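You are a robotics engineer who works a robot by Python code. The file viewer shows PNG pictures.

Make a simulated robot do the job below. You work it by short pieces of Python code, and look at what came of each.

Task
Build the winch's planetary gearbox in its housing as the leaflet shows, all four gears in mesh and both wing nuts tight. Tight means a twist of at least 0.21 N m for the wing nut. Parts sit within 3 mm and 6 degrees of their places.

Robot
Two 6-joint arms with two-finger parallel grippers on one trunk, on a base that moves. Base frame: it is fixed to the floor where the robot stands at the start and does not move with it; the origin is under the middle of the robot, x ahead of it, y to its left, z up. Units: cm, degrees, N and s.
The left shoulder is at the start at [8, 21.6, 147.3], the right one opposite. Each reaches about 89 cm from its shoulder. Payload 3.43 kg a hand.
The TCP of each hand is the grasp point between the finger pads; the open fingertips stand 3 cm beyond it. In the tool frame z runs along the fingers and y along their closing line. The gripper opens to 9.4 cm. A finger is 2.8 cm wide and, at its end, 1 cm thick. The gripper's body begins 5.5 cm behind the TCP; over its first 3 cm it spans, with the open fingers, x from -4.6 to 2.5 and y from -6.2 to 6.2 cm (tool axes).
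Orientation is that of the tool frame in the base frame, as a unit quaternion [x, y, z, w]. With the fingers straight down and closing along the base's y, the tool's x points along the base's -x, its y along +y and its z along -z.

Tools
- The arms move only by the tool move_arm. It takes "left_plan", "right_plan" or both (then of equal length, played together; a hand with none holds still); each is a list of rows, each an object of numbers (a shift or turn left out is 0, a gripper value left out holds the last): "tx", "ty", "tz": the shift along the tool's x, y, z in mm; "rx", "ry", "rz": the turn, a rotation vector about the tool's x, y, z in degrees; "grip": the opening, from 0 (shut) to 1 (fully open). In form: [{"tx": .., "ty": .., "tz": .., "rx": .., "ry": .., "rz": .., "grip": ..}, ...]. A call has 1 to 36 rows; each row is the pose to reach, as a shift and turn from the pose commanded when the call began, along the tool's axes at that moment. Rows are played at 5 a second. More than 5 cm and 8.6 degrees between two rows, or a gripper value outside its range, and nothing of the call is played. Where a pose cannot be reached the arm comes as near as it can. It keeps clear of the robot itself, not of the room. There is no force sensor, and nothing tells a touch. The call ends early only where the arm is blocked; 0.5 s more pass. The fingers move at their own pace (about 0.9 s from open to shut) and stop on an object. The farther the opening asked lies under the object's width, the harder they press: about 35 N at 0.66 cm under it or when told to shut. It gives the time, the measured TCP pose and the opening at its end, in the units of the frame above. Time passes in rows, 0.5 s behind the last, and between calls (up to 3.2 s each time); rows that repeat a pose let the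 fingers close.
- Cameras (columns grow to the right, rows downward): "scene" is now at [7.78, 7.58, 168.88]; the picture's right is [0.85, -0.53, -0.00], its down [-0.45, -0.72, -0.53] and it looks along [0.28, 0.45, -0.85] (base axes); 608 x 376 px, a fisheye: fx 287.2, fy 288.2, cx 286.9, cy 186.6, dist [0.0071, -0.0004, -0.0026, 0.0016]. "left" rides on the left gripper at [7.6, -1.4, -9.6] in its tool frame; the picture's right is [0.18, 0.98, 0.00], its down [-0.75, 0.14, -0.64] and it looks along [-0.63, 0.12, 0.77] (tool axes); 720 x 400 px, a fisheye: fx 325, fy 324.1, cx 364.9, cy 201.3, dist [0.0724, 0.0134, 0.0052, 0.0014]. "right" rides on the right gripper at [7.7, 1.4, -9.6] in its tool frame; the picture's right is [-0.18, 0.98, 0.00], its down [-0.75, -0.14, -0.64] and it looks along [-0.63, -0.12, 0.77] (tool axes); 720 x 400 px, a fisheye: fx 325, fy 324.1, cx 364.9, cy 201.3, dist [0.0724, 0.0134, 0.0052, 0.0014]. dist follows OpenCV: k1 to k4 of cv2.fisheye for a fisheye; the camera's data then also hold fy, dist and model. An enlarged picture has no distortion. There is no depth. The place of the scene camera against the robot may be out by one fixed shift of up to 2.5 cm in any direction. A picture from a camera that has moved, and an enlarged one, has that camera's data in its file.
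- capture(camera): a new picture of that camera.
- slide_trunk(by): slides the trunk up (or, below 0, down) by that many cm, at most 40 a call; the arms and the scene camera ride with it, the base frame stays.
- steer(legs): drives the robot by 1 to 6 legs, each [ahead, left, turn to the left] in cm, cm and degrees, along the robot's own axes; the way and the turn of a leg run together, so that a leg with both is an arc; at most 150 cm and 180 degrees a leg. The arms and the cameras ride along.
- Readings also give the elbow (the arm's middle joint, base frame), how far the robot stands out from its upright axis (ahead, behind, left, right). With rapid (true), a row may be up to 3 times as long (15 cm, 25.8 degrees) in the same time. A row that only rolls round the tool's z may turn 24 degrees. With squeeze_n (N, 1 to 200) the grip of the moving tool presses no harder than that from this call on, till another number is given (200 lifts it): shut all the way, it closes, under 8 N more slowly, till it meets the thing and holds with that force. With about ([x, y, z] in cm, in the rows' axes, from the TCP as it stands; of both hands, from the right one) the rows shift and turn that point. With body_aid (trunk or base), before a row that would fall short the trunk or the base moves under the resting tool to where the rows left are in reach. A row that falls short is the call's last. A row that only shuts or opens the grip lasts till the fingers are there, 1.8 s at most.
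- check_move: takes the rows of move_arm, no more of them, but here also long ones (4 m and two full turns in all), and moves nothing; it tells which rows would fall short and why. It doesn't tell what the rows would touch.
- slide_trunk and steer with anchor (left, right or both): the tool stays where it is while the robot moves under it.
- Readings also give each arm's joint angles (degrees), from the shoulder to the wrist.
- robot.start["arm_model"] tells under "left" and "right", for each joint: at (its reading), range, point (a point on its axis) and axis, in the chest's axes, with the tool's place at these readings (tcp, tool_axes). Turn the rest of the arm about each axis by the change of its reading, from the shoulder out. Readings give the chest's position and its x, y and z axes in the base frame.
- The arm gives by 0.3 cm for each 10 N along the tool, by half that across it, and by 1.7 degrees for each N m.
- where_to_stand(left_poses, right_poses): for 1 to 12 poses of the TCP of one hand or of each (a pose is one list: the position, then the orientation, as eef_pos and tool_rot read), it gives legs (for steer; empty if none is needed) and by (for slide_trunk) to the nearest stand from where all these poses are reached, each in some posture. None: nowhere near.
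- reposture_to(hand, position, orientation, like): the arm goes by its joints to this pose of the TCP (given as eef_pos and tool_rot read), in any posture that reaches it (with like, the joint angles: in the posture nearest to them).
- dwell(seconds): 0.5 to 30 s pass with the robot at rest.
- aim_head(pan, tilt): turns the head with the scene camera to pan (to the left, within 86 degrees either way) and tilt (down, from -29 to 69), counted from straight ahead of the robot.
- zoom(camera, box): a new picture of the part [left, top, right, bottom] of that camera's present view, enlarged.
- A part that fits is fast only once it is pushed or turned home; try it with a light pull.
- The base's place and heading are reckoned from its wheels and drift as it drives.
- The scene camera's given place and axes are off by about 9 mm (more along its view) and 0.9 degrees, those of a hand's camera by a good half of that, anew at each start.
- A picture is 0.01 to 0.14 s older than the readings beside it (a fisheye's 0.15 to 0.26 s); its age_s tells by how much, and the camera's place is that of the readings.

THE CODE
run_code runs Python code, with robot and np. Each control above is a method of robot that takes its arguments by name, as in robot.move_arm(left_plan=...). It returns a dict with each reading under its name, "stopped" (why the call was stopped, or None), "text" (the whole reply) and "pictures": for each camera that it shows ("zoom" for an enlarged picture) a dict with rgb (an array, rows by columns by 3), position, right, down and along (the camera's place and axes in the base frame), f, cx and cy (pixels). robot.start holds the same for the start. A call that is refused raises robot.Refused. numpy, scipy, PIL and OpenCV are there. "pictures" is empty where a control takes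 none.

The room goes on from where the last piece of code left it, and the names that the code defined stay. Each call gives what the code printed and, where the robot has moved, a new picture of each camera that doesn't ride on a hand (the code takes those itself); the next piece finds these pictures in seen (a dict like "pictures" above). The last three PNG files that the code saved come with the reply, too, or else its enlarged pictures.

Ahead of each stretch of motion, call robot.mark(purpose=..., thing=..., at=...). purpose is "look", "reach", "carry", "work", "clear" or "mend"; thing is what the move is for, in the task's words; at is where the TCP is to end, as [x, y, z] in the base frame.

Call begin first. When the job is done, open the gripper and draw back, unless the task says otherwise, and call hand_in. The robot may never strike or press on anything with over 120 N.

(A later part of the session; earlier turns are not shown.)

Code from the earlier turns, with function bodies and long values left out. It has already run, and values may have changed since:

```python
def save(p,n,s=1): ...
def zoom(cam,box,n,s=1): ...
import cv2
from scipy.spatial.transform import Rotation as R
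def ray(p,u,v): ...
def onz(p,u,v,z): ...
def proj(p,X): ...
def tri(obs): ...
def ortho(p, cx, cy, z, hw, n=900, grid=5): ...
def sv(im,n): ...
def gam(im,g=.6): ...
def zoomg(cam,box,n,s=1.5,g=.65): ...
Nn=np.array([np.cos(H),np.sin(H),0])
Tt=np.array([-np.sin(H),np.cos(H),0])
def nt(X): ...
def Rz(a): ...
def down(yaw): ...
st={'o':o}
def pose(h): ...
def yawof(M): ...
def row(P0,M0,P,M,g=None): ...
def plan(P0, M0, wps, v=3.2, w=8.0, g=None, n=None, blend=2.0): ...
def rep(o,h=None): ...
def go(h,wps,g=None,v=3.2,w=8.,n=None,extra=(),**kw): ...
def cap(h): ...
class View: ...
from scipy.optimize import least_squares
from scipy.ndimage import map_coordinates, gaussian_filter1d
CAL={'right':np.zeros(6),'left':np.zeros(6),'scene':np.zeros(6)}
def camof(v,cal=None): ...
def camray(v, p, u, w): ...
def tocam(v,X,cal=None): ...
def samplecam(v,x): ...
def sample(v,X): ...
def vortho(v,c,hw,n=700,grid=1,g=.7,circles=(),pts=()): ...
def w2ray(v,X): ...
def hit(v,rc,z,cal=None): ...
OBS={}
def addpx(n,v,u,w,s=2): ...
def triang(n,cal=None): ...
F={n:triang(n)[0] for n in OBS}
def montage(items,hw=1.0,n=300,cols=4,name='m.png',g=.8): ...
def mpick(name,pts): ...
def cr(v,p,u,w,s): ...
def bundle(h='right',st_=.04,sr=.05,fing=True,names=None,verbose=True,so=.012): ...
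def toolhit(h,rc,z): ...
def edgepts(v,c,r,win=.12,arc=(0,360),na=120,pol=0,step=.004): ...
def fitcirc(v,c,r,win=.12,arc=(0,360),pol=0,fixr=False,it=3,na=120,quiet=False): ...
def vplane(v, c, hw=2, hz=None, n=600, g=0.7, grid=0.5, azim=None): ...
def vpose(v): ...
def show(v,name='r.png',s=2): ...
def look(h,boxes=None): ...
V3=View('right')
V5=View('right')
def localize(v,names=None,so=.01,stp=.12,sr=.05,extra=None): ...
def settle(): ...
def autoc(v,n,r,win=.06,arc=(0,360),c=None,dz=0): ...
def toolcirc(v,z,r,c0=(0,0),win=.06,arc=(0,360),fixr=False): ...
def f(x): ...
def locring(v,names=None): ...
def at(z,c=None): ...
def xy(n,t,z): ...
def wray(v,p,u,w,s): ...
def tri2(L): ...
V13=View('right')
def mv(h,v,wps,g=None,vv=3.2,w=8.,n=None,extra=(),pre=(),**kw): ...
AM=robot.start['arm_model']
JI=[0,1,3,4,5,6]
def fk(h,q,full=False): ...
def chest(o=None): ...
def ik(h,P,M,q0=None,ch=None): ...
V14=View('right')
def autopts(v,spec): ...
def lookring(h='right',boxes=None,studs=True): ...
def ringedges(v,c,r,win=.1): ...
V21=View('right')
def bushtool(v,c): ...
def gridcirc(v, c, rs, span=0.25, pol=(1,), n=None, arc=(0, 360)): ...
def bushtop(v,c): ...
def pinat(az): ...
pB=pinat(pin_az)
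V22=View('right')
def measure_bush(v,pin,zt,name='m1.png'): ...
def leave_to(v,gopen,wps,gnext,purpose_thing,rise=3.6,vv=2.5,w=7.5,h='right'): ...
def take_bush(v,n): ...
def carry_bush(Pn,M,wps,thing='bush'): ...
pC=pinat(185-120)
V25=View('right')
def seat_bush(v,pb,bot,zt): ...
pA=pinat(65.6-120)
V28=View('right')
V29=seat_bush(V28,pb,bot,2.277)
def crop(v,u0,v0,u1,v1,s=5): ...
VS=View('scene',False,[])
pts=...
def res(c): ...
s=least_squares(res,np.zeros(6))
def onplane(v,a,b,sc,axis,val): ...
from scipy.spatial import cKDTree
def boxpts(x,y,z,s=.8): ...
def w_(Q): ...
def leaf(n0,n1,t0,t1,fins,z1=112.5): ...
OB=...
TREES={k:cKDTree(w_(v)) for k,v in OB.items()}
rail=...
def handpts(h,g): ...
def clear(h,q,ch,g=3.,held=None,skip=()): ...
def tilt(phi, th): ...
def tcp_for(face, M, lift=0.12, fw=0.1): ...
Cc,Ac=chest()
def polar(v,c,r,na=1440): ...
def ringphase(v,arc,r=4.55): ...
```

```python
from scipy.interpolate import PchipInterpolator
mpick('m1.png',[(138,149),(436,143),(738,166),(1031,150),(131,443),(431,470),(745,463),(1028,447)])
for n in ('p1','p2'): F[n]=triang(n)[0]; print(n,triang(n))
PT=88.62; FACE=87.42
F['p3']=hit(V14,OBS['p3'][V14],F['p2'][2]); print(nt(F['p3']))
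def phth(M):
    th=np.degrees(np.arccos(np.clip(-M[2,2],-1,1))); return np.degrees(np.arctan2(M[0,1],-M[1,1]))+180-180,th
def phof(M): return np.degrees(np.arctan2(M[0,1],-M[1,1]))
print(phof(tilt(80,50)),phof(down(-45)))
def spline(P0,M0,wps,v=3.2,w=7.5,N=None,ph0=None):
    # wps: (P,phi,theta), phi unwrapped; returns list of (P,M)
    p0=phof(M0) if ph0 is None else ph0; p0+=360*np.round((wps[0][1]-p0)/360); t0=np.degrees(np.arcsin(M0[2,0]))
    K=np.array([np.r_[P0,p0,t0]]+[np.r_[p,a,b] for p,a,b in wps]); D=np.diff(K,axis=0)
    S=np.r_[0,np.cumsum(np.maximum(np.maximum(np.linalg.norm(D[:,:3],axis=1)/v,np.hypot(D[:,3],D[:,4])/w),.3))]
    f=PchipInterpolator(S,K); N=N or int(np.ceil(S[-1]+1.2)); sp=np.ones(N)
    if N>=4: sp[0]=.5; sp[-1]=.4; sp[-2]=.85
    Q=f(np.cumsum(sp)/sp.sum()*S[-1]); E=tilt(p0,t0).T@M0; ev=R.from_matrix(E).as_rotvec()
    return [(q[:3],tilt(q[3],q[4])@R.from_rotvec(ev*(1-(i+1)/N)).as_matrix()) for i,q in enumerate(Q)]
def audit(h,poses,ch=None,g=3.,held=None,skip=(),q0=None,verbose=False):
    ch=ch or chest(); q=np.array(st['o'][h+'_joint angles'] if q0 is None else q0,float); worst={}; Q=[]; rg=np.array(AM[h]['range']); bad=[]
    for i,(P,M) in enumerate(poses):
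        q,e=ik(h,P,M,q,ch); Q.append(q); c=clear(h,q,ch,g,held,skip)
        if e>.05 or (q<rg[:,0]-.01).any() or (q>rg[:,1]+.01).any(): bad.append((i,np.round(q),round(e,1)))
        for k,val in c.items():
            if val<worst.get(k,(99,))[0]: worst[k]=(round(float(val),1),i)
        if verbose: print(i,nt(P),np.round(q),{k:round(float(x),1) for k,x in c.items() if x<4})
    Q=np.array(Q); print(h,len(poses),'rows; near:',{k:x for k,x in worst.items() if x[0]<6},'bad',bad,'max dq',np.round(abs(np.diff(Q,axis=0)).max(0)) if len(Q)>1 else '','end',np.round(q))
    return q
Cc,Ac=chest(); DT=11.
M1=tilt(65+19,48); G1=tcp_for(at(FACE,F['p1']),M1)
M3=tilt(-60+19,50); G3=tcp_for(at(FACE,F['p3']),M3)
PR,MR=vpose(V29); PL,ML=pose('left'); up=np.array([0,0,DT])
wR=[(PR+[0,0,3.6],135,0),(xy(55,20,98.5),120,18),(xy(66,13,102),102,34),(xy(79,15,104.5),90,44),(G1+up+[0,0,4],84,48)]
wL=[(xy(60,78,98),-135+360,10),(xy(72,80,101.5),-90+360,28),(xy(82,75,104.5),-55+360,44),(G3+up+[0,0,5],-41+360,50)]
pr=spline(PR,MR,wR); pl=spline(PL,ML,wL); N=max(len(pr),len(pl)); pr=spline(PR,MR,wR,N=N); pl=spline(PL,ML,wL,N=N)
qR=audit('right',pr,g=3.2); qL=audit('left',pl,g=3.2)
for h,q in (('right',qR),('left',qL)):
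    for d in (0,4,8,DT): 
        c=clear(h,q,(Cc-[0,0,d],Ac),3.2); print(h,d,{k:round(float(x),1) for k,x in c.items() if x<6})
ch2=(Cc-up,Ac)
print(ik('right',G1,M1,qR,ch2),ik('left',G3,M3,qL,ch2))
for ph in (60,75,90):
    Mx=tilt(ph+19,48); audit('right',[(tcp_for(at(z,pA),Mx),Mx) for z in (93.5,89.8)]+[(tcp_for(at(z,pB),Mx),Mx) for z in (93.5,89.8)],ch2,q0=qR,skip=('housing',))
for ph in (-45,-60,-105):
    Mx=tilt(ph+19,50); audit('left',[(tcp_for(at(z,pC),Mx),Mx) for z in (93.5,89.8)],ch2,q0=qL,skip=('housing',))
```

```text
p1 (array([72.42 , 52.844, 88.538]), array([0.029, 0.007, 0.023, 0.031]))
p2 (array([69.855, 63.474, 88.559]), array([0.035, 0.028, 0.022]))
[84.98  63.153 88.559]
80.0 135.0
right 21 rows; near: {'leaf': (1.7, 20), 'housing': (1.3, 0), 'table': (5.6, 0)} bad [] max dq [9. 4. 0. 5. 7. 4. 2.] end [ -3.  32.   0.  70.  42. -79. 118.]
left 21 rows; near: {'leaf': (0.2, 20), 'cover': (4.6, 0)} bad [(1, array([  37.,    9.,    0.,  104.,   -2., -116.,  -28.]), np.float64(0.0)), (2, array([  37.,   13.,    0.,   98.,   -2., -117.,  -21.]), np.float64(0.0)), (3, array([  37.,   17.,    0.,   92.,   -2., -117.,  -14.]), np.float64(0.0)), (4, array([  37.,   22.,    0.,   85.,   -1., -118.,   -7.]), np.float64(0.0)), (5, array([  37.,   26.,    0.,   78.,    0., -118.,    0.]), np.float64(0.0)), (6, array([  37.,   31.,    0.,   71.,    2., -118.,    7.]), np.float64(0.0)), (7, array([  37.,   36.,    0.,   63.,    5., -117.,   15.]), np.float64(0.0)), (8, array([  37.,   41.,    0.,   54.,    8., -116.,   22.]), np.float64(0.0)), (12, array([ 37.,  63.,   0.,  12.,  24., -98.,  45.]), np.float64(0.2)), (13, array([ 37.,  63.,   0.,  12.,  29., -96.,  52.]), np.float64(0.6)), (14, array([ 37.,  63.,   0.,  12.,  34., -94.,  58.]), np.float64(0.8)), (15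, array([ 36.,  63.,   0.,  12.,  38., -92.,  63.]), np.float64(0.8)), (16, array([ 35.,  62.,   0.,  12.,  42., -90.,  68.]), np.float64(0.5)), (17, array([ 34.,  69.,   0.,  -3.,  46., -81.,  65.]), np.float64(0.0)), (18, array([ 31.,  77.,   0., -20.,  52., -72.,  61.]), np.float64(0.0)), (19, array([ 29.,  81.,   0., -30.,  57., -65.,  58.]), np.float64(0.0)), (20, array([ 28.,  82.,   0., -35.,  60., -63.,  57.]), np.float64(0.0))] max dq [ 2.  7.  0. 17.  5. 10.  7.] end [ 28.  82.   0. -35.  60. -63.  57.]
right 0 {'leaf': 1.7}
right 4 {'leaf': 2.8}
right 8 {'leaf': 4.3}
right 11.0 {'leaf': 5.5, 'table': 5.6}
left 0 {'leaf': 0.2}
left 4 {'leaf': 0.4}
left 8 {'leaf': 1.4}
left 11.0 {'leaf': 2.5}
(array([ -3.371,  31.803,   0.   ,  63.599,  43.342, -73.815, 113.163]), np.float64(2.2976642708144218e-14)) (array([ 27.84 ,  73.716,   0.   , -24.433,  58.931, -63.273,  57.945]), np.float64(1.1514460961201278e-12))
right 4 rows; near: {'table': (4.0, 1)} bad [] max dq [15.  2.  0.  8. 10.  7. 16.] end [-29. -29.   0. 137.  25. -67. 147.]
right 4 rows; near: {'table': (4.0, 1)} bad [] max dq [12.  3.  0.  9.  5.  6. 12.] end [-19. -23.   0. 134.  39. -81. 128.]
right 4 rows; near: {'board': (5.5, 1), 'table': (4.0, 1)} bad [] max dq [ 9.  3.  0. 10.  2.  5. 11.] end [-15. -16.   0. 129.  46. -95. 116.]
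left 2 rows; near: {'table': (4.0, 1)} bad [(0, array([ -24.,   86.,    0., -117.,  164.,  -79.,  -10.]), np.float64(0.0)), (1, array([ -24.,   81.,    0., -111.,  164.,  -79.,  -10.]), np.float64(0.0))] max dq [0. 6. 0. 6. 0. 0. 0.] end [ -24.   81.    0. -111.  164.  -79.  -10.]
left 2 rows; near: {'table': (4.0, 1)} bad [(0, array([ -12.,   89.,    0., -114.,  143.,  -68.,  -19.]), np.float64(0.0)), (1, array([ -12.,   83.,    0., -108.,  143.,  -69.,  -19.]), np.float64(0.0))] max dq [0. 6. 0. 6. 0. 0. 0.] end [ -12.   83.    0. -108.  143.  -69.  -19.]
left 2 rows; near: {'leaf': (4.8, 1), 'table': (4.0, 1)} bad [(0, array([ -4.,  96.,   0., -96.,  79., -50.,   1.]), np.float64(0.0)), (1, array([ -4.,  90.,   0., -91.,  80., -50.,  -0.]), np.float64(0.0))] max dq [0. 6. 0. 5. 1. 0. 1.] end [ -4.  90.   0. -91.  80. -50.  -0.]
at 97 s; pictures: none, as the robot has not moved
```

```python
def ik(h,P,M,q0=None,ch=None):
    Cc,Ac=ch or chest(); Pl=Ac.T@(np.asarray(P)-Cc); Ml=Ac.T@M
    q=np.array(st['o'][h+'_joint angles'] if q0 is None else q0,float); q[3]=max(q[3],20)
    def res(x):
        q[JI]=x; p,m=fk(h,q); return np.concatenate([p-Pl,20*R.from_matrix(m@Ml.T).as_rotvec()])
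    lo=np.full(6,-400.); lo[2]=12
    s=least_squares(res,q[JI],bounds=(lo,400)); q[JI]=s.x; return q.copy(),np.linalg.norm(s.fun)
DT=13.; up=np.array([0,0,DT]); ch2=(Cc-up,Ac)
wR=[(PR+[0,0,3.6],135,0),(xy(55,20,98.5),120,18),(xy(66,13,102.5),102,34),(xy(79,14,106),90,44),(G1+up+[0,0,3.5]-3*Tt,84,48)]
wL=[(xy(61,76,98.2),230,-6),(xy(70,77,102),280,2),(xy(77,76,106.5),320,28)]
pr=spline(PR,MR,wR); pl=spline(PL,ML,wL); N=max(len(pr),len(pl)); pr=spline(PR,MR,wR,N=N); pl=spline(PL,ML,wL,N=N)
qR=audit('right',pr,g=3.2); qL=audit('left',pl,g=3.2)
for h,q in (('right',qR),('left',qL)):
    for d in (0,4,8,DT): 
        c=clear(h,q,(Cc-[0,0,d],Ac),3.2); print(h,d,{k:round(float(x),1) for k,x in c.items() if x<6})
for ph,th in ((75,52),(78,53),(82,53)):
    M2=tilt(ph+19,th); G2=tcp_for(at(FACE,F['p2']),M2); audit('right',[(G2+[0,0,3],M2),(G2,M2)],ch2,q0=qR)
pl2=spline(pl[-1][0]-up,pl[-1][1],[(xy(82,70,94.5),319,44),(G3+[0,0,3],319,50),(G3,319,50)]); q3=audit('left',pl2,ch2,q0=qL)
for ph in (75,90,105):
    Mx=tilt(ph+19,48); audit('right',[(tcp_for(at(z,p),Mx),Mx) for p in (pA,pB) for z in (93.5,89.8)],ch2,q0=qR,skip=('housing',))
for ph in (-45,-60,-105):
    Mx=tilt(ph+19,50); audit('left',[(tcp_for(at(z,pC),Mx),Mx) for z in (93.5,89.8)],ch2,q0=q3,skip=('housing',))
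```

```text
right 19 rows; near: {'leaf': (3.4, 18), 'housing': (1.3, 0), 'table': (5.7, 0)} bad [] max dq [10.  4.  0.  5.  7.  4.  2.] end [ -0.  32.   0.  73.  43. -83. 117.]
left 19 rows; near: {'leaf': (0.9, 13), 'cover': (4.4, 0)} bad [] max dq [1. 3. 0. 3. 5. 2. 8.] end [  35.   39.    0.   68.   29. -107.   95.]
right 0 {'leaf': 3.4}
right 4 {'leaf': 4.6}
right 8 {'leaf': 5.9}
right 13.0 {'table': 5.1}
left 0 {'leaf': 5.9}
left 4 {'leaf': 4.6}
left 8 {'leaf': 3.9}
left 13.0 {'leaf': 5.3, 'table': 4.2}
right 2 rows; near: {'leaf': (1.5, 1), 'sill': (5.2, 0), 'table': (1.6, 1)} bad [] max dq [0. 1. 0. 7. 2. 4. 5.] end [-12.  42.   0.  47.  49. -69. 106.]
right 2 rows; near: {'leaf': (1.8, 1), 'sill': (5.0, 1), 'table': (1.6, 1)} bad [] max dq [0. 1. 0. 7. 2. 4. 5.] end [-11.  44.   0.  42.  52. -70. 101.]
right 2 rows; near: {'leaf': (2.3, 1), 'sill': (4.6, 1), 'table': (1.6, 1)} bad [] max dq [0. 2. 0. 9. 2. 4. 6.] end [-11.  49.   0.  34.  53. -71.  95.]
left 7 rows; near: {'leaf': (3.2, 6), 'table': (1.6, 6)} bad [] max dq [2. 1. 0. 3. 6. 3. 2.] end [ 28.  39.   0.  54.  50. -89.  94.]
right 4 rows; near: {'table': (4.0, 0)} bad [] max dq [12.  3.  0.  9.  5.  6. 12.] end [-19. -22.   0. 137.  39. -85. 130.]
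right 4 rows; near: {'board': (5.5, 1), 'table': (3.6, 0)} bad [] max dq [ 9.  3.  0.  9.  2.  5. 11.] end [-15. -15.   0. 131.  47. -98. 119.]
right 4 rows; near: {'board': (5.9, 1), 'table': (3.6, 3)} bad [(0, array([  -6.,   -1.,    0.,  125.,   57., -119.,  112.]), np.float64(0.0))] max dq [ 8.  3.  0. 10.  3.  4. 11.] end [ -14.   -8.    0.  125.   52. -109.  110.]
left 2 rows; near: {'table': (4.0, 1)} bad [] max dq [0. 2. 0. 6. 1. 8. 3.] end [-24. -28.   0. 139.  17. -64. 159.]
left 2 rows; near: {'table': (4.0, 1)} bad [] max dq [0. 3. 0. 5. 1. 7. 5.] end [-12. -23.   0. 136.  35. -77. 136.]
left 2 rows; near: {'leaf': (4.8, 1), 'cover': (2.8, 1), 'table': (3.6, 1)} bad [(0, array([  -4.,    0.,    0.,  123.,   58., -118.,  111.]), np.float64(0.0))] max dq [0. 2. 0. 5. 3. 4. 6.] end [  -4.   -2.    0.  118.   56. -114.  105.]
at 97 s; pictures: none, as the robot has not moved
```

```python
wL=[(xy(60,78,98),228,-6),(xy(69,80,101.5),278,2),(xy(77,77,106.5),320,28)]
pl=spline(PL,ML,wL,N=N); qL=audit('left',pl,g=3.2)
def rows_of(P0,M0,poses,g=None,gfrom=0):
    return [row(P0,M0,P,M,g if i>=gfrom else None) for i,(P,M) in enumerate(poses)]
def play(**kw):
    ck={k:v for k,v in kw.items() if k.endswith('_plan')}
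    c=robot.check_move(**ck)['text']
    if 'fall short' in c: raise RuntimeError(c)
    o=robot.move_arm(**kw); rep(o,None if len(ck)==2 else list(ck)[0][:-5])
    if o['stopped'] or 'short' in o['text']: print(o['text']); raise RuntimeError('stopped')
    return o
rr=rows_of(PR,MR,pr,3.3/9.4,3); rl=rows_of(PL,ML,pl,3.3/9.4)
print(robot.check_move(right_plan=rr,left_plan=rl)['text'])
assert min(clear('left',ik('left',P,M)[0],chest(),3.3)['leaf'] for P,M in pl)>2.5
robot.mark(purpose='clear',thing='bush',at=list(PR+[0,0,3.6]))
robot.move_arm(right_plan=[dict(grip=2.0/9.4)])
robot.mark(purpose='reach',thing='planet gear',at=list(G1))
o=play(right_plan=rr,left_plan=rl)
print(pose('right')[0]-pr[-1][0],pose('left')[0]-pl[-1][0])
assert np.linalg.norm(pose('right')[0]-pr[-1][0])<.6 and np.linalg.norm(pose('left')[0]-pl[-1][0])<.6
o=robot.slide_trunk(by=-DT); rep(o); settle()
V30=View('right'); show(V30); L2v=View('left'); show(L2v,'l.png')
```

```text
left 19 rows; near: {'leaf': (2.7, 13), 'cover': (4.6, 0)} bad [] max dq [1. 3. 0. 3. 5. 2. 8.] end [  36.   40.    0.   66.   29. -106.   94.]
every row is in reach
left [ 47.65  98.08 106.63] yaw 140.21 z-axis [ 20.79 -17.33] grip 3.34 j [36.1, 39.8, 0.0, 66.1, 29.3, -105.9, 94.1]
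right [ 73.26  48.55 106.96] yaw -95.70 z-axis [ 4.13 42.28] grip 3.25 j [-0.1, 32.5, 0.0, 71.9, 42.9, -82.7, 117.1]
t 102.0 stopped None chest z 144.98
[ 0.015 -0.014 -0.181] [-0.086  0.206  0.13 ]
left [47.84 98.   93.63] yaw 140.11 z-axis [ 20.77 -17.35] grip 3.34 j [36.1, 39.8, 0.0, 65.7, 29.2, -105.5, 93.8]
right [73.17 48.52 94.17] yaw -95.74 z-axis [ 4.2  42.23] grip 3.25 j [-0.1, 32.4, 0.0, 71.9, 43.0, -82.6, 116.9]
t 104.1 stopped None chest z 132.3
at 105 s; pictures: scene, r.png, l.png
```

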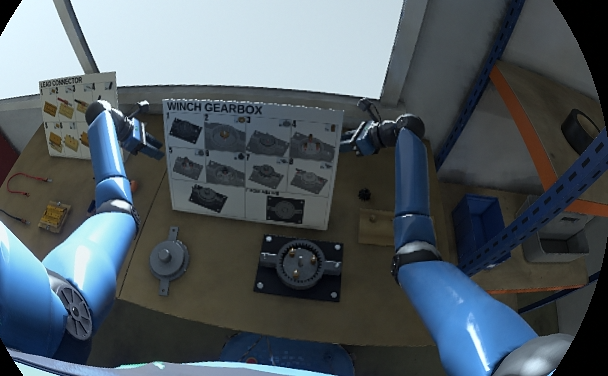

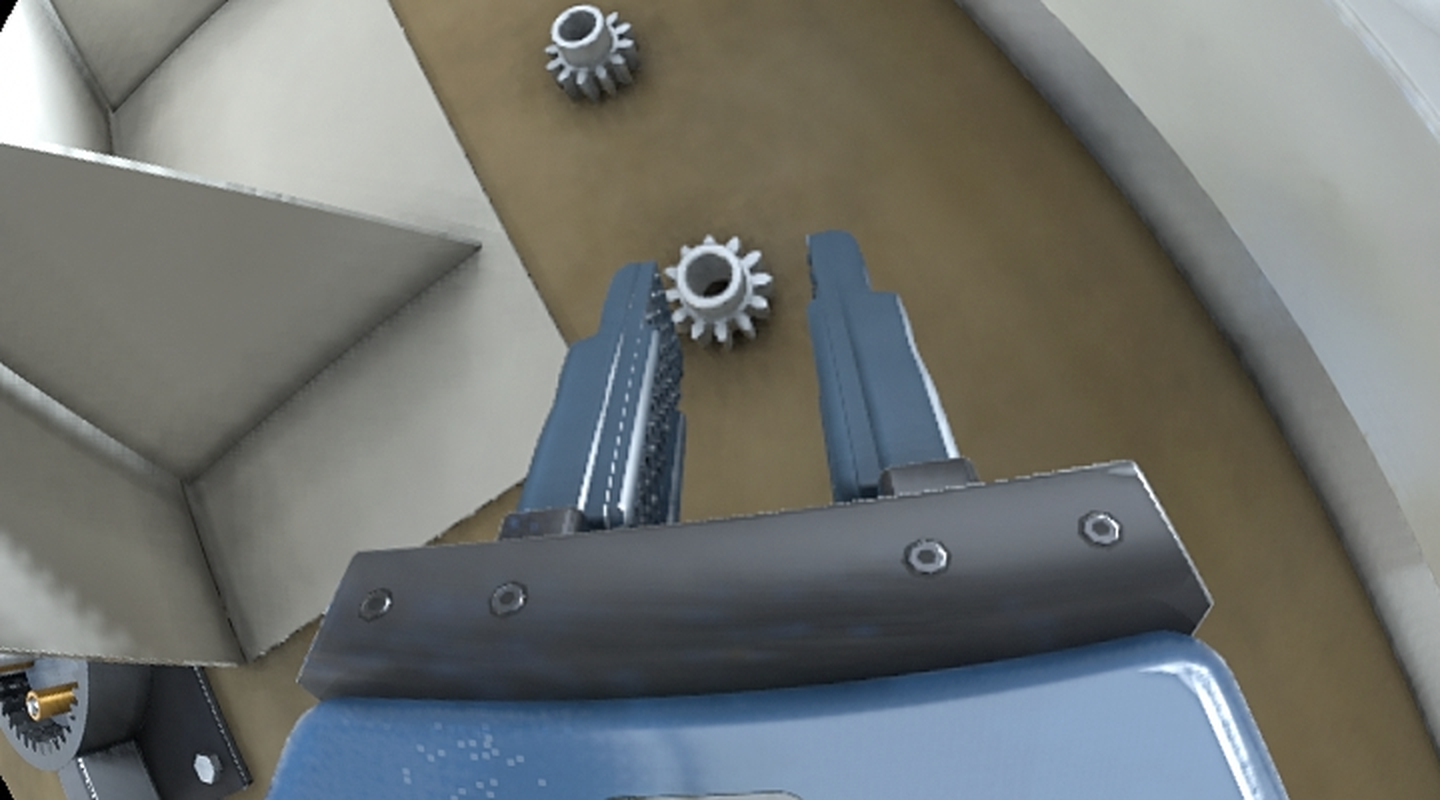

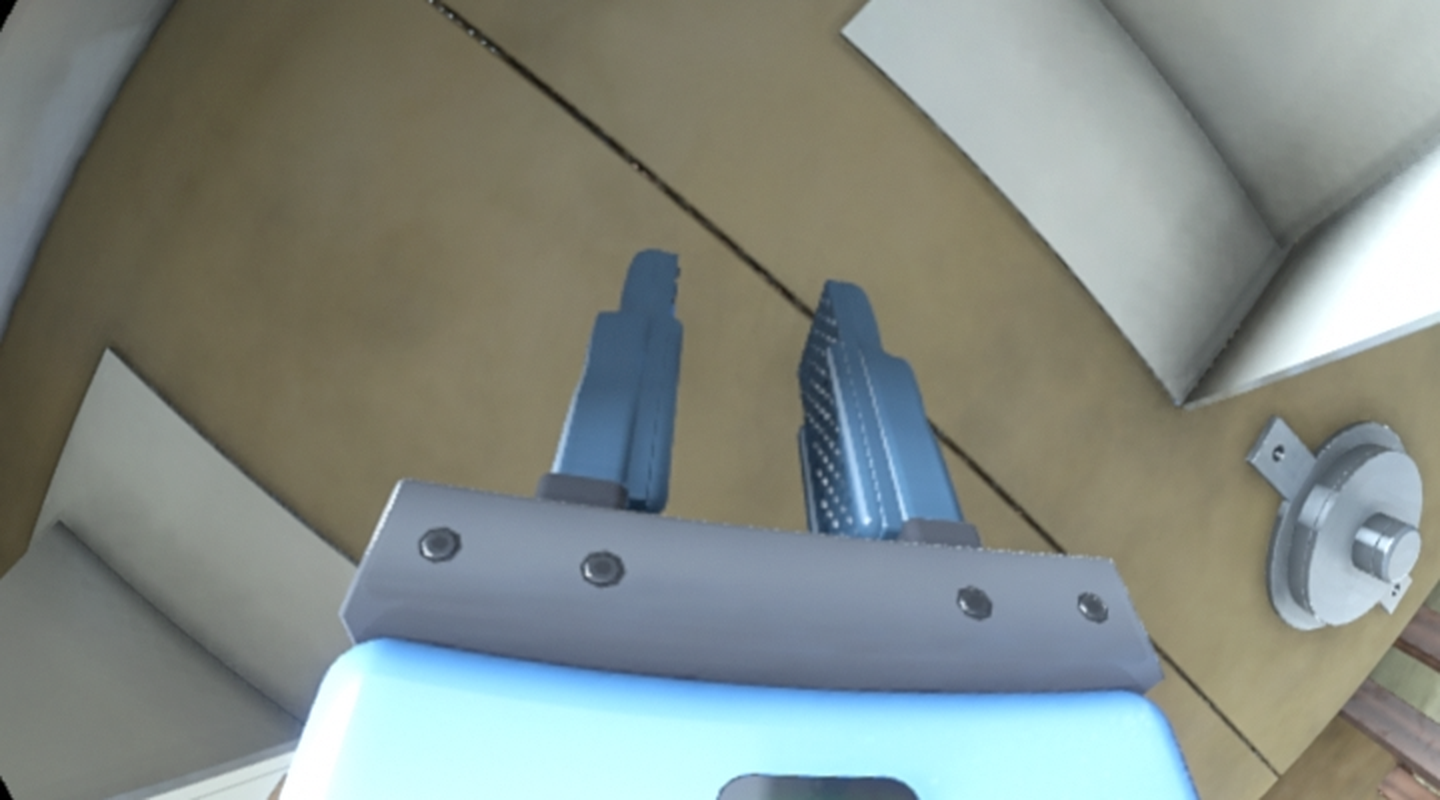

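```python
def hubtop(v,c,span=.4):
    c2,q=gridcirc(v,c,[.73,.955],span=span,pol=(1,-1)); return c2,q
for n in ('p1','p2'):
    c,q=hubtop(V30,at(PT,F[n])); print(n,c,q,fitcirc(V30,c,.95,.05,quiet=True)[1],fitcirc(V30,c,.73,.04,quiet=True)[1]); OBS[n][V30]=w2ray(V30,c); print(triang(n))
c1=hit(V30,OBS['p1'][V30],PT)
sv(np.hstack([vortho(V30,c1,2.1,700,0,circles=[(c1,.95),(c1,.73)]),vortho(V30,at(FACE,c1),2.1,700,.5,circles=[(at(FACE,c1),1.75),(at(FACE,c1),1.0)])]),'o1.png')
```

```text
p1 [72.535 52.839 88.62 ] 5.018815787716802 0.9366977872974646 0.728790007405802
(array([72.468, 52.892, 88.506]), array([0.031, 0.052, 0.018, 0.03 , 0.056]))
p2 [70.025 63.369 88.62 ] 7.620398659884893 0.9367381541154809 0.7267623968250297
(array([69.907, 63.539, 88.514]), array([0.044, 0.065, 0.031, 0.096]))
at 105 s; pictures: o1.png
```

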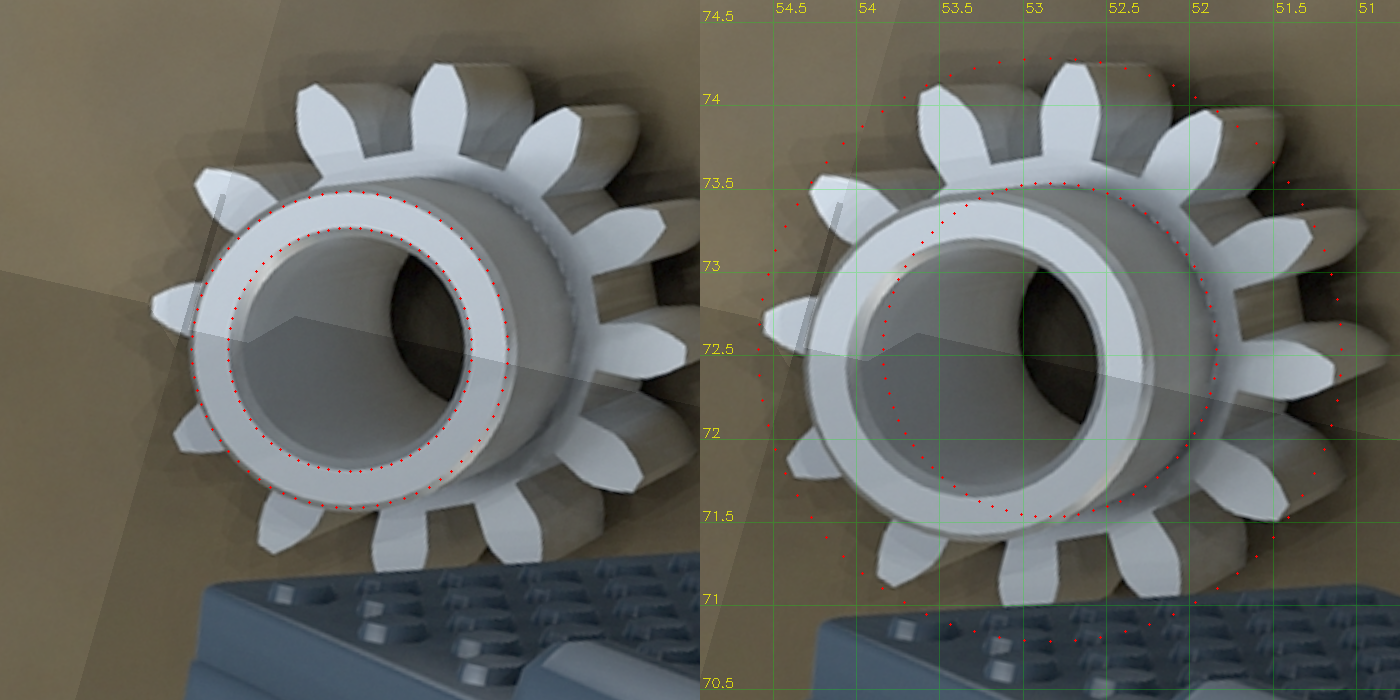

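```python
GD=dict(ro=.945,ri=.735,rt=1.735,hh=1.2,w=[.152,.172,.165,.115])
def gearmodel(D):
    P=[];Nm=[];K=[]
    for a in np.radians(np.arange(0,360,7.5)):
        u=np.array([np.cos(a),np.sin(a),0])
        P+= [u*D['ro']+[0,0,D['hh']],u*D['ri']+[0,0,D['hh']]]; Nm+=[u,-u]; K+=[0,1]
    for k in range(12):
        Rk=Rz(30*k)
        for j,(r_,w,sl) in enumerate(zip((1.25,1.37,1.48,1.62),D['w'],(-.15,-.05,.25,.5))):
            for s_ in (1,-1):
                n_=np.array([sl,s_,0]); P.append(Rk@[r_,s_*w,0]); Nm.append(Rk@n_/np.linalg.norm(n_)); K.append(3+j)
        P.append(Rk@[D['rt'],0,0]); Nm.append(Rk@[1,0,0]); K.append(2)
    return np.array(P),np.array(Nm),np.array(K)
def occl(v,X,c,Rg,D):
    C,_=camof(v); vis=np.ones(len(X),bool); P,M=vpose(v); g=v.grip+.08
    for s_ in np.linspace(.03,9,120):
        d=(C-X); Q=X+d/np.linalg.norm(d,axis=1,keepdims=True)*s_
        L=(Q-c)@Rg; vis&=~((np.hypot(L[:,0],L[:,1])<1.05)&(L[:,2]<D['hh']-.02)&(L[:,2]>.01))
        T=(Q-P)@M; ay=abs(T[:,1]); vis&=~((abs(T[:,0])<1.5)&(T[:,2]<3.1)&(ay>g/2-np.where(T[:,2]<1.6,.33,.1))&(ay<g/2+np.where(T[:,2]<1.7,1.7,1.1)))
    return vis
def fitgear(v,c,ph,D=None,sz=.1,stilt=.3,wins=(.12,.08,.05,.035),Rg=None,quiet=False,name=None):
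    D=D or GD; Pm,Nm,K=gearmodel(D); c=np.array(c,float); c0=c.copy(); Rg=Rz(ph) if Rg is None else Rg; C,_=camof(v)
    for win in wins:
        X=c+Pm@Rg.T; Nw=Nm@Rg.T; vis=occl(v,X,c,Rg,D); ss=np.arange(-win-.012,win+.012,.003)
        I=np.sqrt(sample(v,X[:,None]+ss[None,:,None]*Nw[:,None]).mean(2).clip(0)); Gd=-gaussian_filter1d(I,2,axis=1,order=1)
        Gd=Gd*D.get('pol',1) if D.get('pol',1) else abs(Gd)
        k=Gd[:,4:-4].argmax(1)+4; sg=Gd[np.arange(len(X)),k]; ok=vis&(sg>.25*np.median(sg[vis])); Ed=X+ss[k,None]*Nw; rd=Ed-C
        def res(x):
            R2=R.from_rotvec(x[3:],degrees=True).as_matrix()@Rg; c2=c+x[:3]; X2=c2+Pm@R2.T; n3=R2[:,2]
            Q=C+rd*(((X2-C)@n3)/(rd@n3))[:,None]; e=((Q-X2)*(Nm@R2.T)).sum(1); st['e']=e
            e=e[ok]/.006; return np.r_[np.sign(e)*np.sqrt(np.log1p(e*e)),(c2[2]-c0[2])/sz,np.degrees(n3[:2])/stilt]
        s=least_squares(res,np.zeros(6),x_scale=[.01,.01,.01,.3,.3,.3]); res(s.x); c=c+s.x[:3]; Rg=R.from_rotvec(s.x[3:],degrees=True).as_matrix()@Rg
    e=st['e']; ph=np.degrees(np.arctan2(Rg[1,0],Rg[0,0]))%30
    if not quiet: print('gear',c,'phase %.2f'%ph,'tilt',np.degrees(Rg[:2,2]),'n',ok.sum(),'mad %.4f'%np.median(abs(e[ok])),'bias',np.array([np.median(e[ok&(K==j)]) if (ok&(K==j)).any() else 0 for j in range(7)]))
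    if name:
        im=vortho(v,c,2.2,700,0); X=(c+Pm@Rg.T)[ok]; Q=C+(X-C)*((c[2]-C[2])/(X[:,2:]-C[2]))
        for q in Q: cv2.circle(im,(int((c[1]+2.2-q[1])/4.4*700),int((c[0]+2.2-q[0])/4.4*700)),1,(255,0,0),-1)
        sv(im,name)
    st['bias']=np.array([np.median(e[ok&(K==j)]) if (ok&(K==j)).any() else 0 for j in range(7)])
    return c,ph,Rg
def gearphase(v,c,r=1.5):
    I=polar(v,c,r); a=np.arange(1440)/4; X=np.asarray(c)+r*np.stack([np.cos(np.radians(a)),np.sin(np.radians(a)),0*a],1); m=occl(v,X,np.asarray(c),np.eye(3),GD)
    I=np.clip(I,np.percentile(I[m],55),None); I=I-I[m].mean(); return np.degrees(np.angle((I[m]*np.exp(1j*np.radians(12*a[m]))).sum()))/12%30
FACE=87.35; c0=at(FACE,hit(V30,OBS['p1'][V30],FACE+1.2)); ph=gearphase(V30,c0); print(ph)
for i in range(3):
    g1,ph1,_=fitgear(V30,c0,ph,sz=.005,name='o1.png'); b=st['bias']; GD['ro']+=b[0]; GD['ri']-=b[1]; GD['rt']+=b[2]; GD['w']=list(np.array(GD['w'])+b[3:])
print(GD)
c0=at(FACE,hit(V30,OBS['p2'][V30],FACE+1.2)); g2,ph2,_=fitgear(V30,c0,gearphase(V30,c0),sz=.2,name='o2.png')
```

```text
24.698329204240206
gear [72.539 52.864 87.345] phase 24.82 tilt [-0.23   0.123] n 168 mad 0.0039 bias [-0.003  0.004 -0.014  0.01   0.004  0.007  0.007]
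gear [72.538 52.867 87.348] phase 24.80 tilt [-0.126 -0.053] n 170 mad 0.0017 bias [-0.002  0.001 -0.    -0.002  0.001  0.001 -0.002]
gear [72.538 52.867 87.351] phase 24.79 tilt [-0.141 -0.097] n 170 mad 0.0015 bias [ 0.001  0.001 -0.     0.001  0.001  0.001  0.001]
{'ro': np.float64(0.9413156093958845), 'ri': np.float64(0.7294695351933141), 'rt': np.float64(1.7200787809624623), 'hh': 1.2, 'w': [np.float64(0.16108412592737814), np.float64(0.1780259552487075), np.float64(0.17377428174152884), np.float64(0.12119652513710706)]}
gear [69.999 63.476 87.316] phase 12.14 tilt [-0.082 -0.116] n 172 mad 0.0021 bias [ 0.001  0.001  0.001  0.001 -0.002 -0.    -0.   ]
at 105 s; pictures: o1.png, o2.png
```

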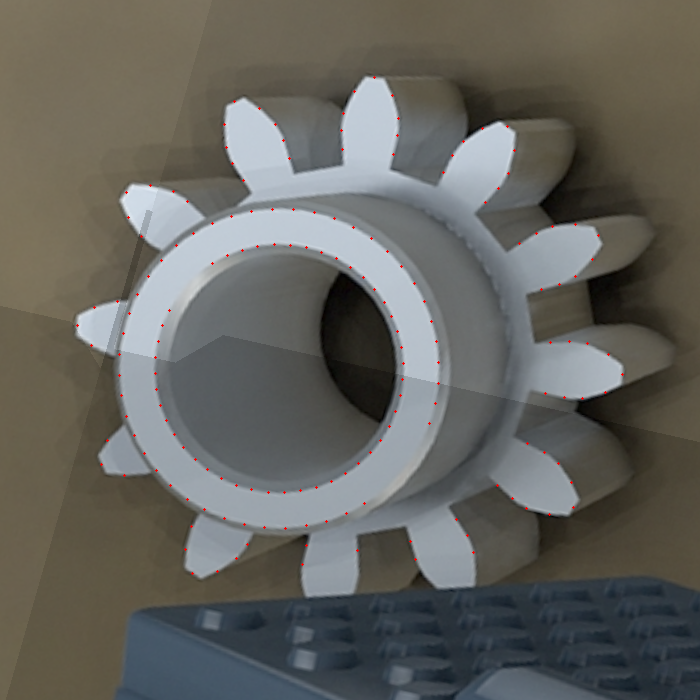

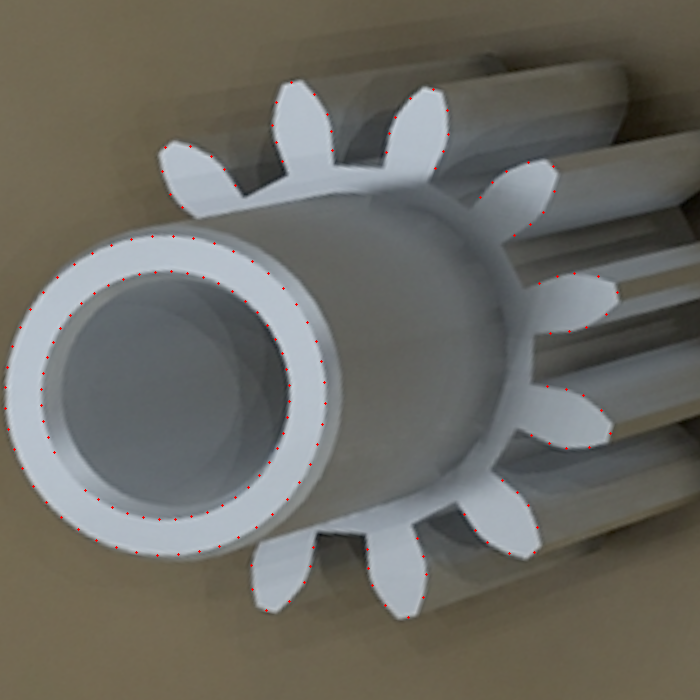

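```python
P0,M0=vpose(V30); M1=tilt(84,48); G1=tcp_for(g1,M1,lift=.2)
ps=spline(P0,M0,[(G1+[0,0,1.2]-.4*Tt,84,48),(G1,84,48)],v=1.1); audit('right',ps)
play(right_plan=rows_of(P0,M0,ps)); settle()
GB=[[290,70,440,220]]
V31=View('right',False,GB+[[200,0,340,120]])
P,M=vpose(V31); c,ph,Rg=fitgear(V31,g1,ph1,sz=.2,wins=(.2,.12,.08,.05,.035),name='o1.png'); print(P-G1,'face in tool',M.T@(c-P),'wanted',M1.T@(g1-G1),'corner above face',(P+M@[-1.4,0,3.08]-c))
sv(gam(V31.tiles[0]['rgb'],.8),'z1.png')
```

```text
right 6 rows; near: {'sun': (4.8, 5), 'table': (1.6, 5)} bad [] max dq [1. 0. 0. 1. 0. 1. 1.] end [ -3.  32.   0.  66.  43. -76. 115.]
right [72.37 51.33 90.83] yaw -95.85 z-axis [ 4.21 42.52] grip 3.25 j [-3.1, 32.2, 0.0, 66.0, 43.3, -76.1, 114.9]
t 106.3 stopped None chest z 132.29
gear [72.518 52.73  87.478] phase 24.82 tilt [-0.032 -0.127] n 177 mad 0.0018 bias [ 0.    -0.001  0.    -0.002 -0.002 -0.002 -0.002]
[ 0.053 -0.168  0.112] face in tool [-1.466 -0.058  3.29 ] wanted [-1.482  0.     3.288] corner above face [ 0.047 -0.118  0.189]
at 107 s; pictures: scene, o1.png, z1.png
```

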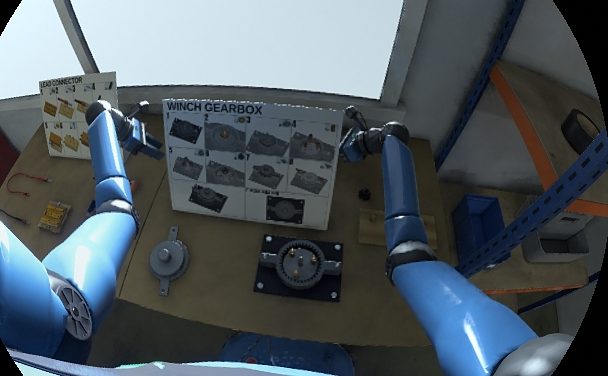

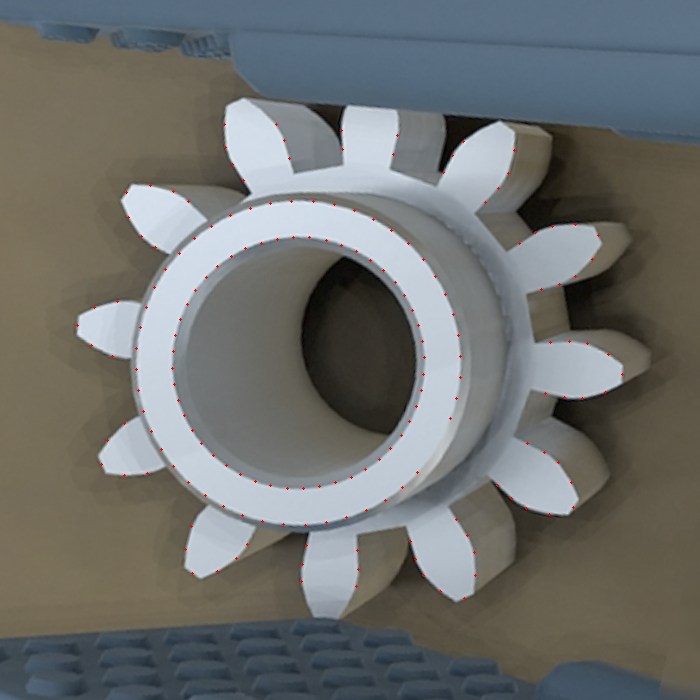

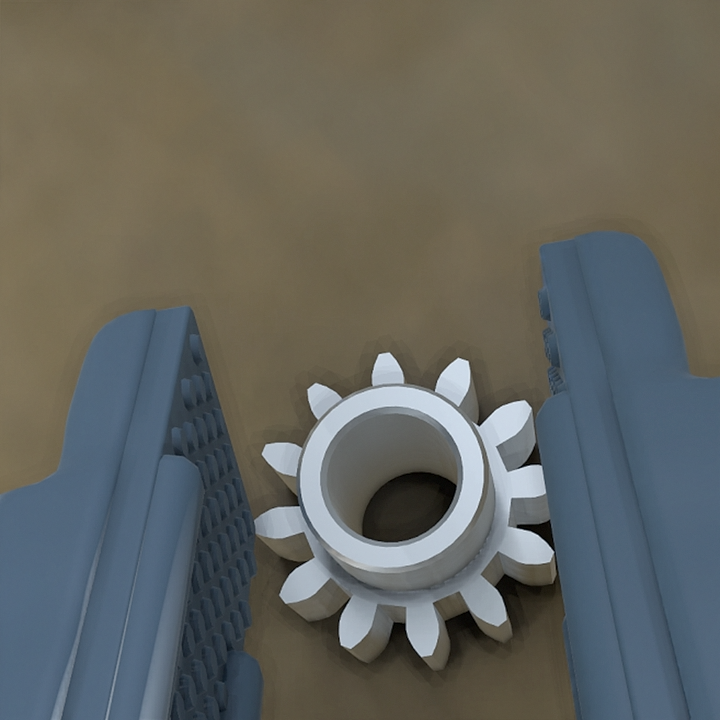

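```python
def grab_gear(h,v,c,lift=.08,N=18):
    P,M=vpose(v); T=tcp_for(c,M,lift=lift); r_=row(P,M,T,M)
    o=robot.move_arm(**{h+'_plan':[r_,dict(r_,grip=0.)]},squeeze_n=N); rep(o,h)
    assert 1.8<o[h+'_grip_width']<2.1
    robot.mark(purpose='carry',thing='planet gear',at=list(at(93.5+3,pA)))
    o=robot.move_arm(**{h+'_plan':[row(T,M,T+[0,0,z],M) for z in (.25,.7,1.2)]}); rep(o,h); settle()
    return T,M
T,M=grab_gear('right',V31,c)
V32=View('right',False,GB); P,M=vpose(V32)
c,ph,Rg=fitgear(V32,P+M1@np.array([0,0,0])+M@(M1.T@(g1-tcp_for(g1,M1,lift=.08))),ph1,sz=.2,stilt=3,wins=(.2,.12,.08,.05,.035),name='o1.png'); print('face in tool',M.T@(c-P),'corner',(P+M@[-1.4,0,3.08]-c))
HOLD=(M.T@(c-P),M.T@Rg)
sv(gam(V32.tiles[0]['rgb'],.8),'z1.png')
```

```text
right [72.49 51.37 90.55] yaw -95.93 z-axis [ 4.25 42.53] grip 1.93 j [-3.1, 32.3, 0.0, 65.6, 43.3, -76.0, 114.8]
t 108.2 stopped None chest z 132.29
right [72.26 51.47 91.79] yaw -95.93 z-axis [ 4.25 42.53] grip 1.93 j [-3.2, 32.1, 0.0, 68.0, 42.9, -77.6, 116.5]
t 109.2 stopped None chest z 132.29
gear [72.409 53.021 88.659] phase 24.67 tilt [ 0.072 -0.12 ] n 84 mad 0.0015 bias [-0.001 -0.001 -0.    -0.002 -0.002 -0.002  0.   ]
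face in tool [-1.342  0.016  3.216] corner [-0.03  -0.138  0.047]
at 110 s; pictures: scene, o1.png, z1.png
```

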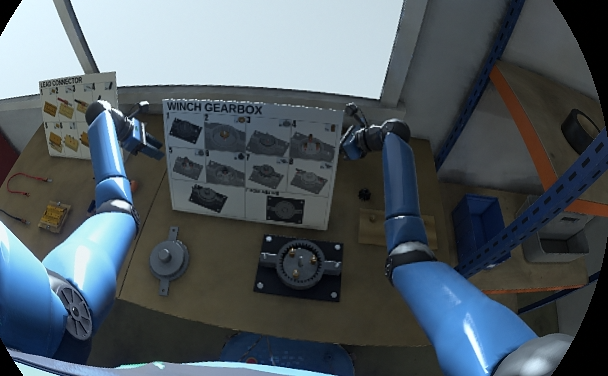

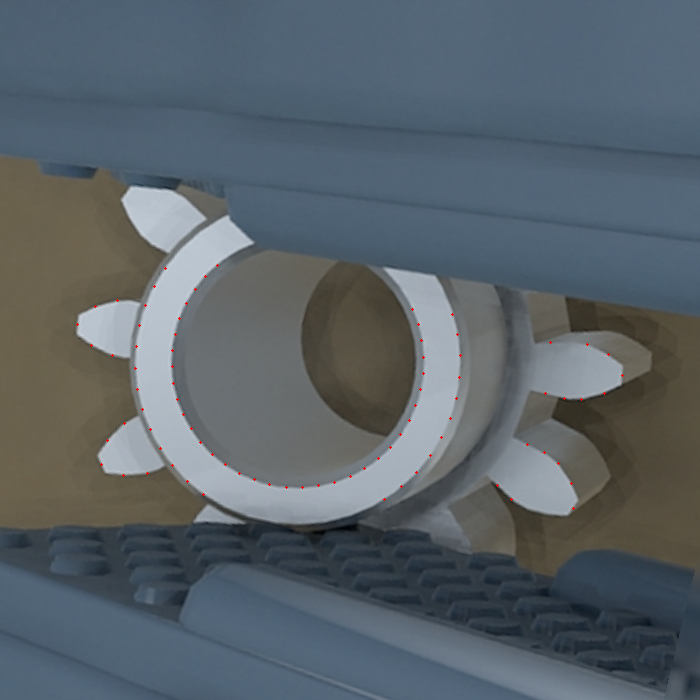

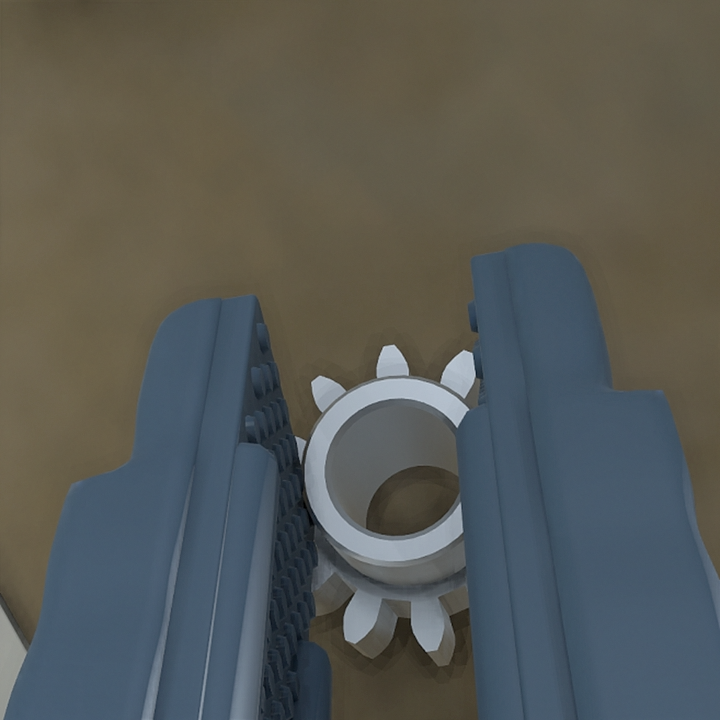

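```python
GAM=8.72; alpha=-55.3
def beta(al): return (3*GAM-2*al)%30
def wrap(a,p=30): return (a+p/2)%p-p/2
def heldpts(hold):
    a=np.radians(np.arange(0,360,15)); L=np.vstack([np.stack([1.75*np.cos(a),1.75*np.sin(a),0*a+z],1) for z in (0,-.75,-1.5)]); return hold[0]+L@hold[1].T
def tcp_hold(face,M,hold): return np.asarray(face)-M@hold[0]
P0,M0=vpose(V32); phi0=phof(M0); phiB=phi0+wrap(beta(alpha)-ph); th0=np.degrees(np.arcsin(M0[2,0])); print(phi0,phiB,th0)
pB=pinat(alpha+240)
def W3(n,t,z,phi,th=None,hold=None): 
    th=th0 if th is None else th; return (tcp_hold(xy(n,t,z),tilt(phi,th),hold or HOLD),phi,th)
nB=nt(pB)
wps=[W3(84.5,22,90.8,phi0),W3(78,17.5,92.3,phi0),W3(60,17.5,93.3,80),W3(50,23,93.8,phiB),W3(nB[0],nB[1]-1.5,93.7,phiB),W3(nB[0],nB[1],92.95,phiB)]
ps=spline(P0,M0,wps,v=2.9); audit('right',ps,g=2,held=heldpts(HOLD))
print(robot.check_move(right_plan=rows_of(P0,M0,ps+[(ps[-1][0]-[0,0,3.2],ps[-1][1])]))['text'])
```

```text
83.98508075956109 76.07686942203573 48.14238455309117
right 20 rows; near: {'sun': (2.4, 5), 'board': (2.9, 7), 'housing': (0.7, 19), 'table': (1.9, 0)} bad [(16, array([ -8., -29.,   0., 147.,  35., -84., 137.]), np.float64(0.0)), (17, array([-19., -29.,   0., 147.,  28., -79., 146.]), np.float64(0.0))] max dq [11.  5.  0.  7.  7.  5.  9.] end [-30. -27.   0. 145.  21. -74. 155.]
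right hand would fall short: row 17, 18 (row 17: joint 3 at its end (1 is at the shoulder); short by 1.8 cm and 0.0 degrees; another posture of the arm reaches the last pose; with body_aid the robot looks for a place from which the rows are in reach)
at 110 s; pictures: scene
```

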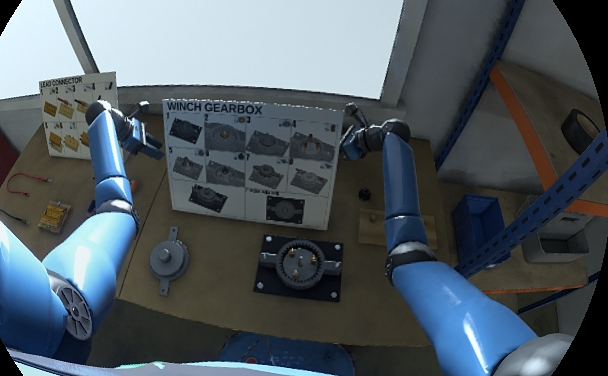

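```python
pA=pinat(alpha); pC=pinat(alpha+120)
for h,p,nm,phs,th in [('right',pA,'A',(57.4,87.4),48),('right',pC,'C',(46,50.7,80),53),('right',pB,'B',(57,83),53),('left',pB,'B',(-75,-90,-100),50),('left',pC,'C',(-45,-100),50)]:
    for ph_ in phs:
        Mx=tilt(ph_+19,th); q0=[-19,-22,0,137,39,-85,130]
        qs=[ik(h,tcp_for(at(z,p),Mx),Mx,q0) for z in (93.6,89.8)]
        print(h,nm,ph_,[np.round(q) for q,e in qs])
phiA=phi0+wrap(beta(alpha)-ph)+30; nA=nt(pA)
wps=[W3(84.5,22,90.8,phi0),W3(78,17.5,92.6,phi0+2),W3(62,17.5,93.2,96),W3(53.5,21.5,93.7,phiA-2),W3(nA[0],nA[1]-1.3,93.5,phiA),W3(nA[0],nA[1],92.9,phiA)]
ps=spline(P0,M0,wps,v=2.9); audit('right',ps,g=2,held=heldpts(HOLD))
Mx=tilt(50+19,53)
print(robot.check_move(right_plan=rows_of(P0,M0,ps+[(ps[-1][0]-[0,0,3.2],ps[-1][1])]))['text'])
print(robot.check_move(right_plan=rows_of(P0,M0,ps+[(tcp_for(at(z,pC),Mx),Mx) for z in (94.8,89.8)]))['text'])
```

```text
right A 57.4 [array([-15., -22.,   0., 143.,  31., -83., 144.]), array([-15., -25.,   0., 138.,  32., -76., 139.])]
right A 87.4 [array([  -5.,   -9.,    0.,  133.,   51., -107.,  120.]), array([  -5.,  -11.,    0.,  128.,   49., -103.,  114.])]
right C 46 [array([-34., -23.,   0., 141.,  11., -66., 168.]), array([-34., -25.,   0., 135.,  12., -58., 166.])]
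right C 50.7 [array([-30., -22.,   0., 140.,  18., -68., 160.]), array([-30., -24.,   0., 134.,  19., -61., 157.])]
right C 80 [array([-14., -11.,   0., 131.,  47., -92., 128.]), array([-14., -13.,   0., 126.,  47., -87., 122.])]
right B 57 [array([-28., -30.,   0., 145.,  25., -68., 151.]), array([-28., -32.,   0., 139.,  27., -61., 147.])]
right B 83 [array([-12., -18.,   0., 137.,  50., -94., 124.]), array([-12., -20.,   0., 132.,  49., -89., 118.])]
left B -75 [array([-12., -22.,   0., 142.,  43., -90., 130.]), array([-12., -25.,   0., 137.,  43., -84., 124.])]
left B -90 [array([  -8.,  -15.,    0.,  137.,   51., -104.,  120.]), array([ -8., -17.,   0., 131.,  50., -99., 114.])]
left B -100 [array([  -8.,  -10.,    0.,  132.,   55., -111.,  115.]), array([  -8.,  -12.,    0.,  127.,   53., -107.,  109.])]
left C -45 [array([-24., -26.,   0., 144.,  16., -71., 161.]), array([-24., -28.,   0., 138.,  17., -63., 159.])]
left C -100 [array([  -4.,   -2.,    0.,  125.,   57., -114.,  113.]), array([  -4.,   -5.,    0.,  120.,   54., -110.,  107.])]
right 17 rows; near: {'sun': (2.6, 5), 'board': (3.1, 7), 'housing': (0.7, 14), 'table': (1.9, 0)} bad [] max dq [5. 4. 0. 7. 2. 4. 2.] end [  -5.  -10.    0.  132.   50. -106.  119.]
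every row is in reach
every row is in reach
at 110 s; pictures: scene
```

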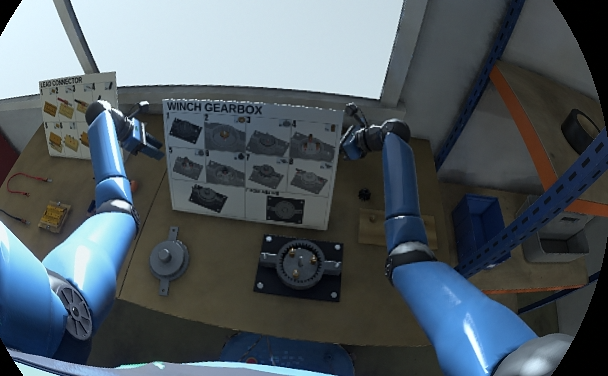

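```python
robot.mark(purpose='carry',thing='planet gear',at=list(ps[-1][0]))
play(right_plan=rows_of(P0,M0,ps)); settle()
V33=View('right'); V33.add(GB[0]); show(V33); locring(V33,[])
sv(vortho(V33,at(90.67),7,1000,1,pts=[pinat(alpha+k*120) for k in range(3)]+[F['shaft'],F['studL'],F['studR']]),'o1.png')
```

```text
right [40.   41.43 95.92] yaw -74.10 z-axis [-11.64  41.03] grip 1.93 j [-5.0, -9.9, 0.0, 132.0, 50.2, -106.0, 119.0]
t 113.4 stopped None chest z 132.29
loc d [-0.056 -0.084 -0.027 -0.017  0.021  0.002] sd [0.017 0.018 0.01 ] cost 3.1 TCP [40.119 41.363 95.941] yaw -73.94 tilt [-11.703  40.963] reading [40.01 41.42 95.94]
ring pts 172
[20 21 20 20 20 20 20 12  0  6  0 13]
at 114 s; pictures: scene, r.png, o1.png
```

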